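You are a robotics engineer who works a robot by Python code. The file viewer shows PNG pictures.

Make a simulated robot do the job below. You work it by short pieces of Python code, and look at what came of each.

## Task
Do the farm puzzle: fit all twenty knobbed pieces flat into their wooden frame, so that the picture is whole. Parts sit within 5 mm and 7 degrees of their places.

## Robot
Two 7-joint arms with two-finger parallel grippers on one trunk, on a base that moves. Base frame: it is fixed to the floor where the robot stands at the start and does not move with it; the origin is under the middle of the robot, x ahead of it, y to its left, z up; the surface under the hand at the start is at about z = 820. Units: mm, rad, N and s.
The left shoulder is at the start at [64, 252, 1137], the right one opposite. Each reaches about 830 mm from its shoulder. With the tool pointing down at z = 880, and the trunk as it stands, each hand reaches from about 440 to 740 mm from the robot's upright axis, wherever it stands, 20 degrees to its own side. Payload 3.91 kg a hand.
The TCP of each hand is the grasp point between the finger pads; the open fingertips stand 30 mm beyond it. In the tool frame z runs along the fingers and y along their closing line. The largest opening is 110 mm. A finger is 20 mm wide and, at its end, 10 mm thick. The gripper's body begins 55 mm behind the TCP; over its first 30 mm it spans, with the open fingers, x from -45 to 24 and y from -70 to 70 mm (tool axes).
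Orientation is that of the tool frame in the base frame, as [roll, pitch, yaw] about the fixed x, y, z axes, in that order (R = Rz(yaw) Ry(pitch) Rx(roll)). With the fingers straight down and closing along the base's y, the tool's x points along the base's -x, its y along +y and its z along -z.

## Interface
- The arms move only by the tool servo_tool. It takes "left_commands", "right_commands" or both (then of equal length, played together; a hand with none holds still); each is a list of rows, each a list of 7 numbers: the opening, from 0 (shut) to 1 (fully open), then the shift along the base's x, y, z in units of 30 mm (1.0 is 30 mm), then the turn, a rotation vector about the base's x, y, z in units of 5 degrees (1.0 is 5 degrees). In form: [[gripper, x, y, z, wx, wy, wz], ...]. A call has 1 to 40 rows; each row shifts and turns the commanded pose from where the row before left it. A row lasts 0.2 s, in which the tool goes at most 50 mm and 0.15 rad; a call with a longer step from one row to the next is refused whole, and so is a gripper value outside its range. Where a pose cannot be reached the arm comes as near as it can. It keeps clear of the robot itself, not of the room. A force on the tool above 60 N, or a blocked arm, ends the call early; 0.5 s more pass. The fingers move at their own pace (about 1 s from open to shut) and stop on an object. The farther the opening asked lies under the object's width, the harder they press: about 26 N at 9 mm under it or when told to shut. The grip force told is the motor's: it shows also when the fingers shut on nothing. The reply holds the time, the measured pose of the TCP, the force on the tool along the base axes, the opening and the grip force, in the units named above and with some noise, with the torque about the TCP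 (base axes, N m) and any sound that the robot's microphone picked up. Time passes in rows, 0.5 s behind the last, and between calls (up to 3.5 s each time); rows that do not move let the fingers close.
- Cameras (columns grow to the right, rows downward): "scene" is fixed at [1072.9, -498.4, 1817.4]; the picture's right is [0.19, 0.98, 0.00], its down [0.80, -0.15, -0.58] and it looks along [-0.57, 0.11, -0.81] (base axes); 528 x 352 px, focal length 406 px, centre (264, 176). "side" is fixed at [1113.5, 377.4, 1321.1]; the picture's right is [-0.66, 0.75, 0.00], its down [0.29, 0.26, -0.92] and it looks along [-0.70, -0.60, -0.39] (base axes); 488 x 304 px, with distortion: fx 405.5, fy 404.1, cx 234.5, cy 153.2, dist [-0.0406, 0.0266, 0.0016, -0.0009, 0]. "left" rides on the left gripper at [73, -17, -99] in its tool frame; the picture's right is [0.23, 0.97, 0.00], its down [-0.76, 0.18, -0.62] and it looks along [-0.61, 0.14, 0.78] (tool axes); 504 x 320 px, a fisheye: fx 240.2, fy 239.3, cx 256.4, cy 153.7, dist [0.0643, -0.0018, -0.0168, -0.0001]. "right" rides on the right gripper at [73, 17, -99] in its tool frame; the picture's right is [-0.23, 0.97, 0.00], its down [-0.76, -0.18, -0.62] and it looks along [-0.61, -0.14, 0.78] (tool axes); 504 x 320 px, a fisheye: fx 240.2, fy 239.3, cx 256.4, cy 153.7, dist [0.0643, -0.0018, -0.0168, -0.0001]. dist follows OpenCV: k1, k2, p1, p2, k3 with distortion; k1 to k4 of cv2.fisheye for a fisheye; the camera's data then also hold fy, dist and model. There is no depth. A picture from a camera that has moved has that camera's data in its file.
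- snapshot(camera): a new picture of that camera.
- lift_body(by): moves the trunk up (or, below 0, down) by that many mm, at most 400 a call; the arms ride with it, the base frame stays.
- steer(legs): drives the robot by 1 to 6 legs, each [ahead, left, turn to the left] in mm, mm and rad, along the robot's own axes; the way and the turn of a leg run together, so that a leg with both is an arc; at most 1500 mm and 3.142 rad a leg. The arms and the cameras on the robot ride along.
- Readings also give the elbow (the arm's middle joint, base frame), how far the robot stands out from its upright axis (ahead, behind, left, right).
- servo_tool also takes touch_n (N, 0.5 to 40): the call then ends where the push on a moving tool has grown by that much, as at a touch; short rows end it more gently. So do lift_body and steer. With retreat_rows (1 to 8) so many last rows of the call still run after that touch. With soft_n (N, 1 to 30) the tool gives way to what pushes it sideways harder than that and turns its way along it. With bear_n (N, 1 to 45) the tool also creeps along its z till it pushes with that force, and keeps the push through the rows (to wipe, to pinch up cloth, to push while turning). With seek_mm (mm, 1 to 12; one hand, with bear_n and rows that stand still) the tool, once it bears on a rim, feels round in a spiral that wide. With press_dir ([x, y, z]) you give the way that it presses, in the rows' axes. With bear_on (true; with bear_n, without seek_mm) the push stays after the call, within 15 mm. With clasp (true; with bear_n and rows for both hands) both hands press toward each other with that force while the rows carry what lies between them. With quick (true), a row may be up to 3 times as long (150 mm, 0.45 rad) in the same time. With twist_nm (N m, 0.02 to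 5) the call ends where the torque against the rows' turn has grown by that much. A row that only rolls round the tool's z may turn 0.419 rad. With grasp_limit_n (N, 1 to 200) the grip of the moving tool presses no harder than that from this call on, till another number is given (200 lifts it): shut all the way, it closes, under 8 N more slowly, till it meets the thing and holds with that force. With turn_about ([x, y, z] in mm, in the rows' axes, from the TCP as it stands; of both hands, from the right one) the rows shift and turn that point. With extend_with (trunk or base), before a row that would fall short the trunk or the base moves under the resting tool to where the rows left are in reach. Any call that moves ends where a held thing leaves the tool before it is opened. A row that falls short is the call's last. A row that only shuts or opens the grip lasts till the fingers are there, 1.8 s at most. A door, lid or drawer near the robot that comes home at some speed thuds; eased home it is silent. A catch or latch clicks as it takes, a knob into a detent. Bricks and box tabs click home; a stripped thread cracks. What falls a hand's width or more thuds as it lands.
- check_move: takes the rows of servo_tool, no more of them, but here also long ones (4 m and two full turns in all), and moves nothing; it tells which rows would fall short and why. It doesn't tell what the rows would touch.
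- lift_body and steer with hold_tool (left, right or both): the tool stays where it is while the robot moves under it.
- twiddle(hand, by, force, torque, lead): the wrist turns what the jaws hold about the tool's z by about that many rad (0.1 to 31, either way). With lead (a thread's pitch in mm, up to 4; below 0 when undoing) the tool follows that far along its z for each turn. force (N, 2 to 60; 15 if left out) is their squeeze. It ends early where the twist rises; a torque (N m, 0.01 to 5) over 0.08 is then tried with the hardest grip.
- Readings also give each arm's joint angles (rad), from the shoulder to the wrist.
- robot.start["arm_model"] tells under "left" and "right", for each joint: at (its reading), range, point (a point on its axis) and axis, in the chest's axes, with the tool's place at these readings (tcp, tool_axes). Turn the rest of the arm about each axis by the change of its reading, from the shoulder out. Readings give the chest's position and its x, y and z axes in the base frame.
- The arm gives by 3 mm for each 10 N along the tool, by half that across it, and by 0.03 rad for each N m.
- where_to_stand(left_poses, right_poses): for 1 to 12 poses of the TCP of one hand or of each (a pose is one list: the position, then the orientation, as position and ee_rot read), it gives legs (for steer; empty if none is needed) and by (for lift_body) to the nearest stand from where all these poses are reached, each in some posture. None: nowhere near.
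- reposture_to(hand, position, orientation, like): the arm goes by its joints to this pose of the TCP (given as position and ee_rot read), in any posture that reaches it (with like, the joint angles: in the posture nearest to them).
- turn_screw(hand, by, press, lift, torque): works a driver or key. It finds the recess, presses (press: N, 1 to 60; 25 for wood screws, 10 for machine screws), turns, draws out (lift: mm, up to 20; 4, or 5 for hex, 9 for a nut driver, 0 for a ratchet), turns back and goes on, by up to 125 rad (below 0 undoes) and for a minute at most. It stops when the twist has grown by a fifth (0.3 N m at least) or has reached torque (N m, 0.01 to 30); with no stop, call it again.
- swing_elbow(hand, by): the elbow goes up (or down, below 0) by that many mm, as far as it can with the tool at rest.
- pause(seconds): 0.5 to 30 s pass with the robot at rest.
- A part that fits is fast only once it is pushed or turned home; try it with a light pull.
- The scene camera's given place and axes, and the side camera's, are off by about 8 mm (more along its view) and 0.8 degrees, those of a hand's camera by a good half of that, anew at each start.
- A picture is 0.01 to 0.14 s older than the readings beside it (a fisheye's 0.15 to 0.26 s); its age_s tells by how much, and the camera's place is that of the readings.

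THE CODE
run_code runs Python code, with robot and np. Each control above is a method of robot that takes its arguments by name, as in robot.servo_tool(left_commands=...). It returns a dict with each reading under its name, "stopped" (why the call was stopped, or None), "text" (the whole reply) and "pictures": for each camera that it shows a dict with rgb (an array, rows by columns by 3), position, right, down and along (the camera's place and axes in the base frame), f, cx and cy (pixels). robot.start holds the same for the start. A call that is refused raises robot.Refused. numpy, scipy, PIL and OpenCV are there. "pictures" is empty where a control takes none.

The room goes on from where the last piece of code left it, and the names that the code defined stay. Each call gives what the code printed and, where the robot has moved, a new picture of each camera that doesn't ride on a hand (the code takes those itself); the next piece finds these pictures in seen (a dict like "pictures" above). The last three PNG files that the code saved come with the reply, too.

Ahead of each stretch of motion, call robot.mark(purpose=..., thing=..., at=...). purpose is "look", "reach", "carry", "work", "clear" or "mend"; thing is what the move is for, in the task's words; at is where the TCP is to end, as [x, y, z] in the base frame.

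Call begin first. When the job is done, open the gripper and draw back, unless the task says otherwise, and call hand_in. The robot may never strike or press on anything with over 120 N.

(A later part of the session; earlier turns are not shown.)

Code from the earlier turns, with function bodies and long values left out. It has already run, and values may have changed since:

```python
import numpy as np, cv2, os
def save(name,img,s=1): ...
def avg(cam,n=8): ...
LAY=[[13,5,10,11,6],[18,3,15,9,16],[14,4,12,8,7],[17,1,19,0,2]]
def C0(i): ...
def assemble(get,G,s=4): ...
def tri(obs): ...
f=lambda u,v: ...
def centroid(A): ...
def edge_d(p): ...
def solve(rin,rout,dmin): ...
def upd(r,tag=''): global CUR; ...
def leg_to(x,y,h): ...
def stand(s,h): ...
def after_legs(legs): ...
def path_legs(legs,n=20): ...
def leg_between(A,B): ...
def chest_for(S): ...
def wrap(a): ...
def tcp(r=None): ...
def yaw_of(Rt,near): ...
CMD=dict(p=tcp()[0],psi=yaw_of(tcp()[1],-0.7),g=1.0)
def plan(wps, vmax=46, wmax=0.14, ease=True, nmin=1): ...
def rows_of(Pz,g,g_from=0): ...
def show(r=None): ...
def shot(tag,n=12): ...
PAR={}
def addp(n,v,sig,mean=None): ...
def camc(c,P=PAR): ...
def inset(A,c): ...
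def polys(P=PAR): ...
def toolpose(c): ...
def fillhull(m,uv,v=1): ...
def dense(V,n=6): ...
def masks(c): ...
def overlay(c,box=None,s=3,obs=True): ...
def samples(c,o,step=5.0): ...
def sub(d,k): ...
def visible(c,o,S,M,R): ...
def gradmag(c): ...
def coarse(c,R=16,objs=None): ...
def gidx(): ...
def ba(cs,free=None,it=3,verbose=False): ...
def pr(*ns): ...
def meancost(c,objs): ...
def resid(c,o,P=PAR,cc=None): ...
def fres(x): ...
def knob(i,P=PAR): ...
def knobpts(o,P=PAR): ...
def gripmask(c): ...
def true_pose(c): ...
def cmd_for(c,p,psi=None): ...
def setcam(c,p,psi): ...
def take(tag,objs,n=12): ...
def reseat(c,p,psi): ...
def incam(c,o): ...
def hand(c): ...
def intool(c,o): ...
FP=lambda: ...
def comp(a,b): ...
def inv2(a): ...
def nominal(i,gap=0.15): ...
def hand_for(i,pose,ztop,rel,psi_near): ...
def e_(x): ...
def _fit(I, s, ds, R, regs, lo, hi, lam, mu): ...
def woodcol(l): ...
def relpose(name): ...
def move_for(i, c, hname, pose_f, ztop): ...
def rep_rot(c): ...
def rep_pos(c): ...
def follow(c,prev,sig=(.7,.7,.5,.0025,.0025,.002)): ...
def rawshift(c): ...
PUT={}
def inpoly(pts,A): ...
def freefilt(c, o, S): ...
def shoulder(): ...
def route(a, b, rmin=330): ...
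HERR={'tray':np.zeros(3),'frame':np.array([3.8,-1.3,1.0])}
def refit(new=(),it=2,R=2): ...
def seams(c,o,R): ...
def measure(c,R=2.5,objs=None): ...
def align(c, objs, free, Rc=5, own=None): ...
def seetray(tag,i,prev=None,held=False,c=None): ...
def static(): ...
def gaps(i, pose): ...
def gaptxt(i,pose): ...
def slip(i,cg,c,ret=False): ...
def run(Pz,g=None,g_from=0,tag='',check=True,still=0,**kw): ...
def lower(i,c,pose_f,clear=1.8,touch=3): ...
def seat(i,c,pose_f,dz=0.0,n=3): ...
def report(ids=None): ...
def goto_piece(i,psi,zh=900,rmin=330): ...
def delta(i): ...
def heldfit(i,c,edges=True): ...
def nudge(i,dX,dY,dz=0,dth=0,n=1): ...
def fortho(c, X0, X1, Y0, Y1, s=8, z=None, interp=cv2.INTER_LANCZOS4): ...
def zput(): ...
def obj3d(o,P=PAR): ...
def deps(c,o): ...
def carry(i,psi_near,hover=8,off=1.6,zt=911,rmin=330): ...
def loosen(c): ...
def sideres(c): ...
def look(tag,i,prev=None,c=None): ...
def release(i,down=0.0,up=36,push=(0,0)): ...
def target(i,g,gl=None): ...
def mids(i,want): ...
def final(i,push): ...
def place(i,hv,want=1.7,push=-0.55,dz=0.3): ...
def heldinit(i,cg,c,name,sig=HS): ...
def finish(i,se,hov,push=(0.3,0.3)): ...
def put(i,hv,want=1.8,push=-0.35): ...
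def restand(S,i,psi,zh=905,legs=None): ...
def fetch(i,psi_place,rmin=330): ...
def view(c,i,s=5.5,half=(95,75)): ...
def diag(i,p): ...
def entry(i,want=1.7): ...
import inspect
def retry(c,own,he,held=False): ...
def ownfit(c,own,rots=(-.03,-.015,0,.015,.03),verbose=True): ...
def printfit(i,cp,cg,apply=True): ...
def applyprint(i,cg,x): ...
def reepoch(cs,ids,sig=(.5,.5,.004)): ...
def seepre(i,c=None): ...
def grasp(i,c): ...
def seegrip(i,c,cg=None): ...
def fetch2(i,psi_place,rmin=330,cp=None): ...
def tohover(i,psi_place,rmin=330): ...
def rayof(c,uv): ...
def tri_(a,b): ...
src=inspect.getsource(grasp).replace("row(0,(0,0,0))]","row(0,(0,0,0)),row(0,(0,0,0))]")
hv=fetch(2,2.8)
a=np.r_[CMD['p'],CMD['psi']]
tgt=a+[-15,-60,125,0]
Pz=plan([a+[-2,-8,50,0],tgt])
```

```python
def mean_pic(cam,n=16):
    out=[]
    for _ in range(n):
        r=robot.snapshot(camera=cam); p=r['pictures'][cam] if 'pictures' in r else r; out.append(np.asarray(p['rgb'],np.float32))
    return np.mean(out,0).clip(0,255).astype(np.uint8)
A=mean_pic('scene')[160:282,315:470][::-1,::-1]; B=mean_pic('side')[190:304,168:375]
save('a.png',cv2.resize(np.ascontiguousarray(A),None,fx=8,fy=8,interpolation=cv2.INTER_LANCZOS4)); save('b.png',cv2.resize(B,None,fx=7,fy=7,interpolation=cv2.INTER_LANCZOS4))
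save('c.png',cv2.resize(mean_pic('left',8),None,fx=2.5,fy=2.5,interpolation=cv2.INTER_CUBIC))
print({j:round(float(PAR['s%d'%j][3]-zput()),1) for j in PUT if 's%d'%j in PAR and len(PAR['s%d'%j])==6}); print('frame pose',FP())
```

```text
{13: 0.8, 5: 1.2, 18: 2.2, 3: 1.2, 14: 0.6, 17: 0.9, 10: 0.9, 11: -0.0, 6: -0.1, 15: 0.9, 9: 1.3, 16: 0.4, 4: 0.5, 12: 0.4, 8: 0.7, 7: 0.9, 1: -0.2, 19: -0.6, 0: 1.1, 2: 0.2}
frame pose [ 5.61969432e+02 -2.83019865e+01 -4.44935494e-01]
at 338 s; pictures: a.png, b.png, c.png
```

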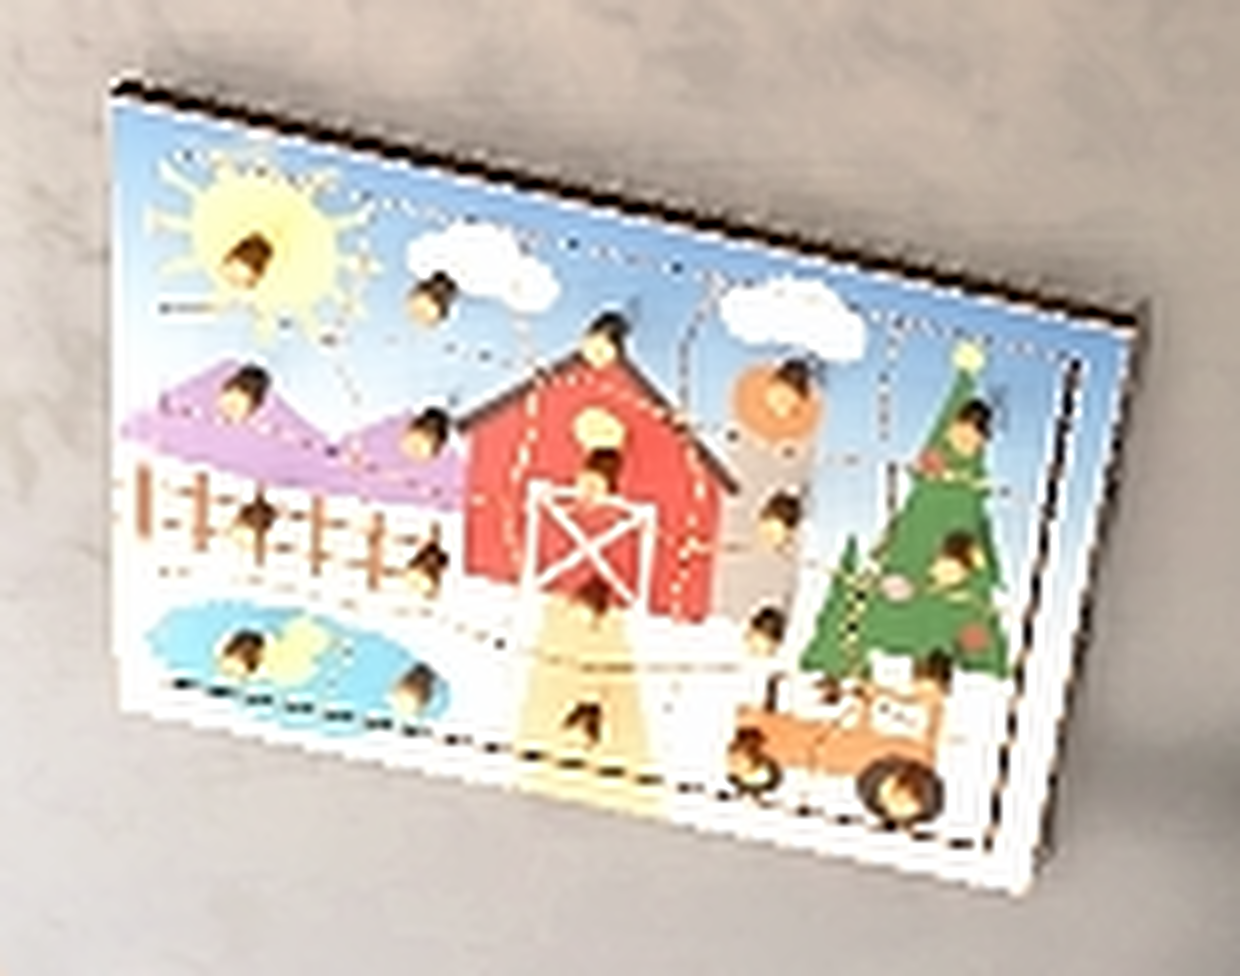

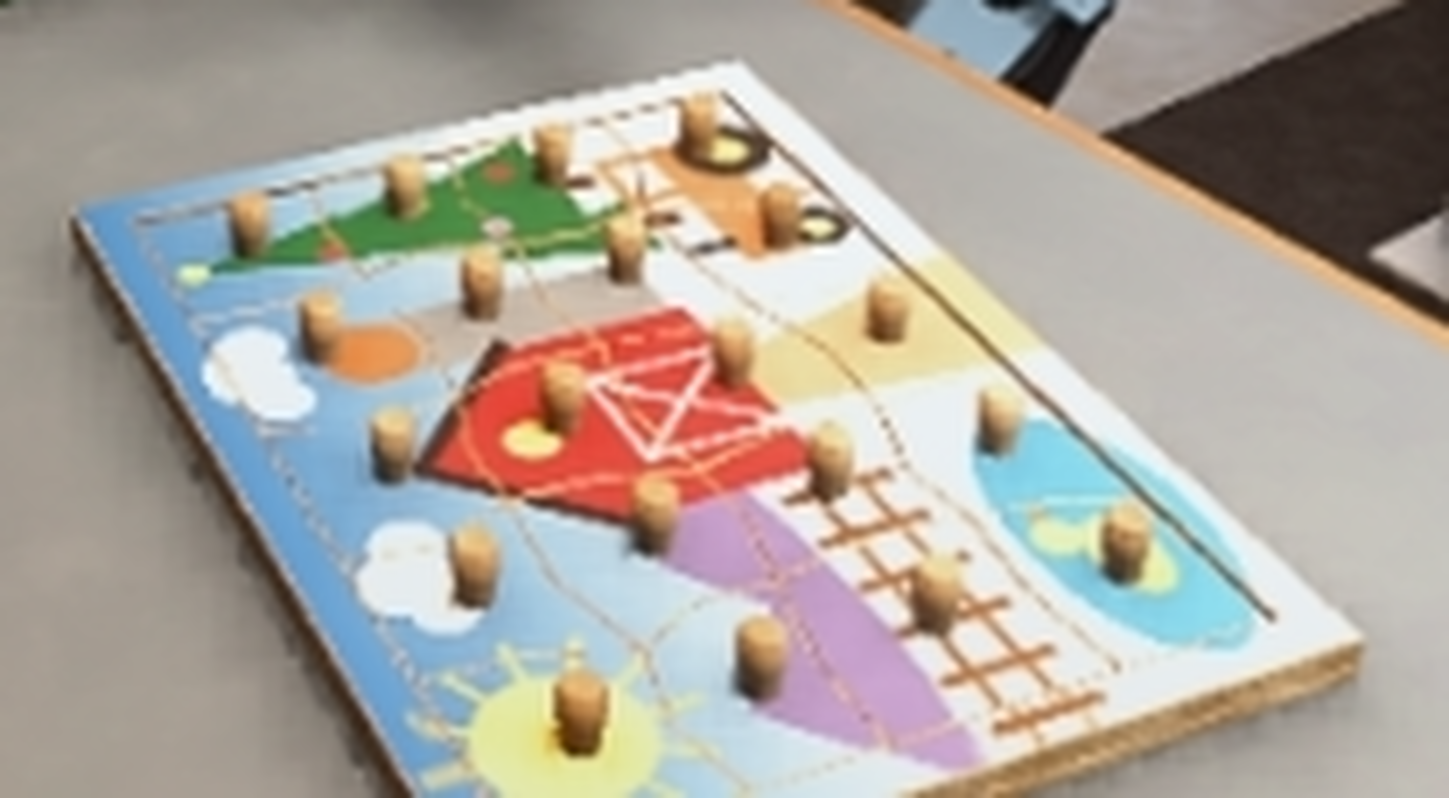

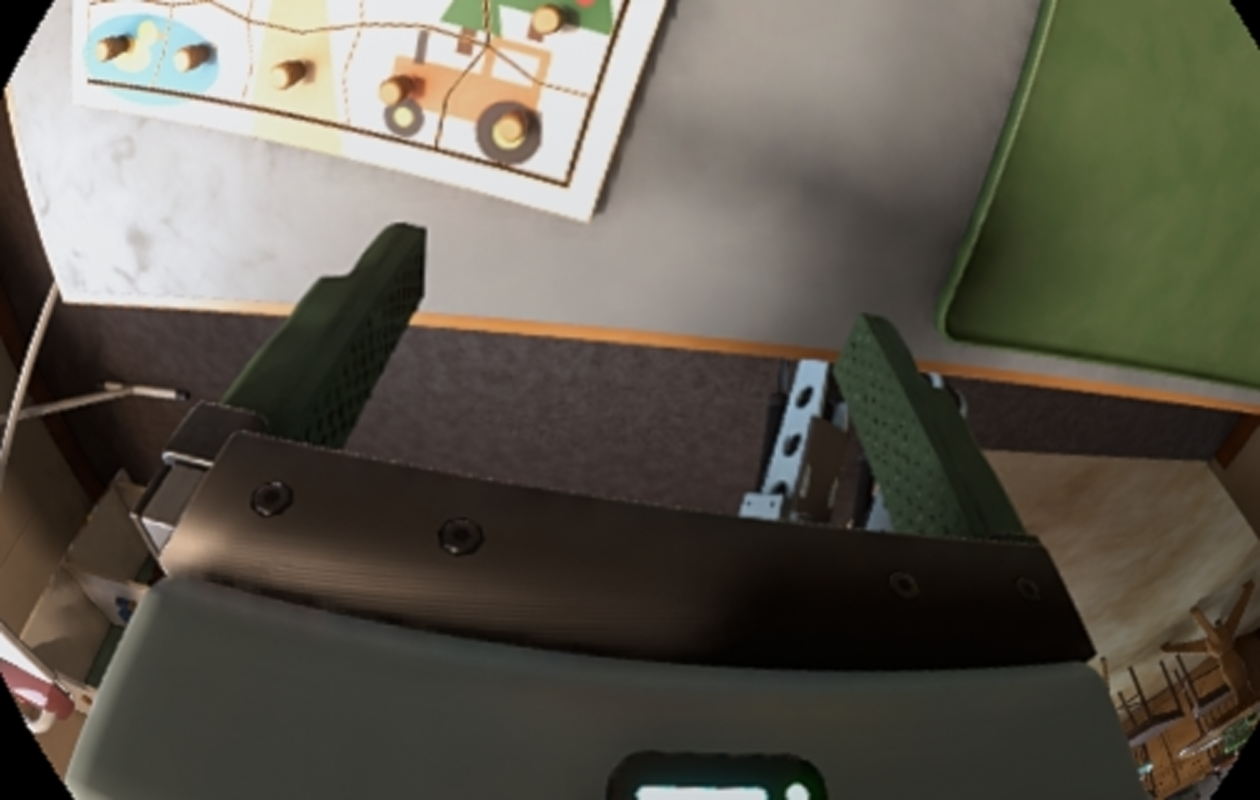

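Request:
hand_in()

```text
Handed in.
```

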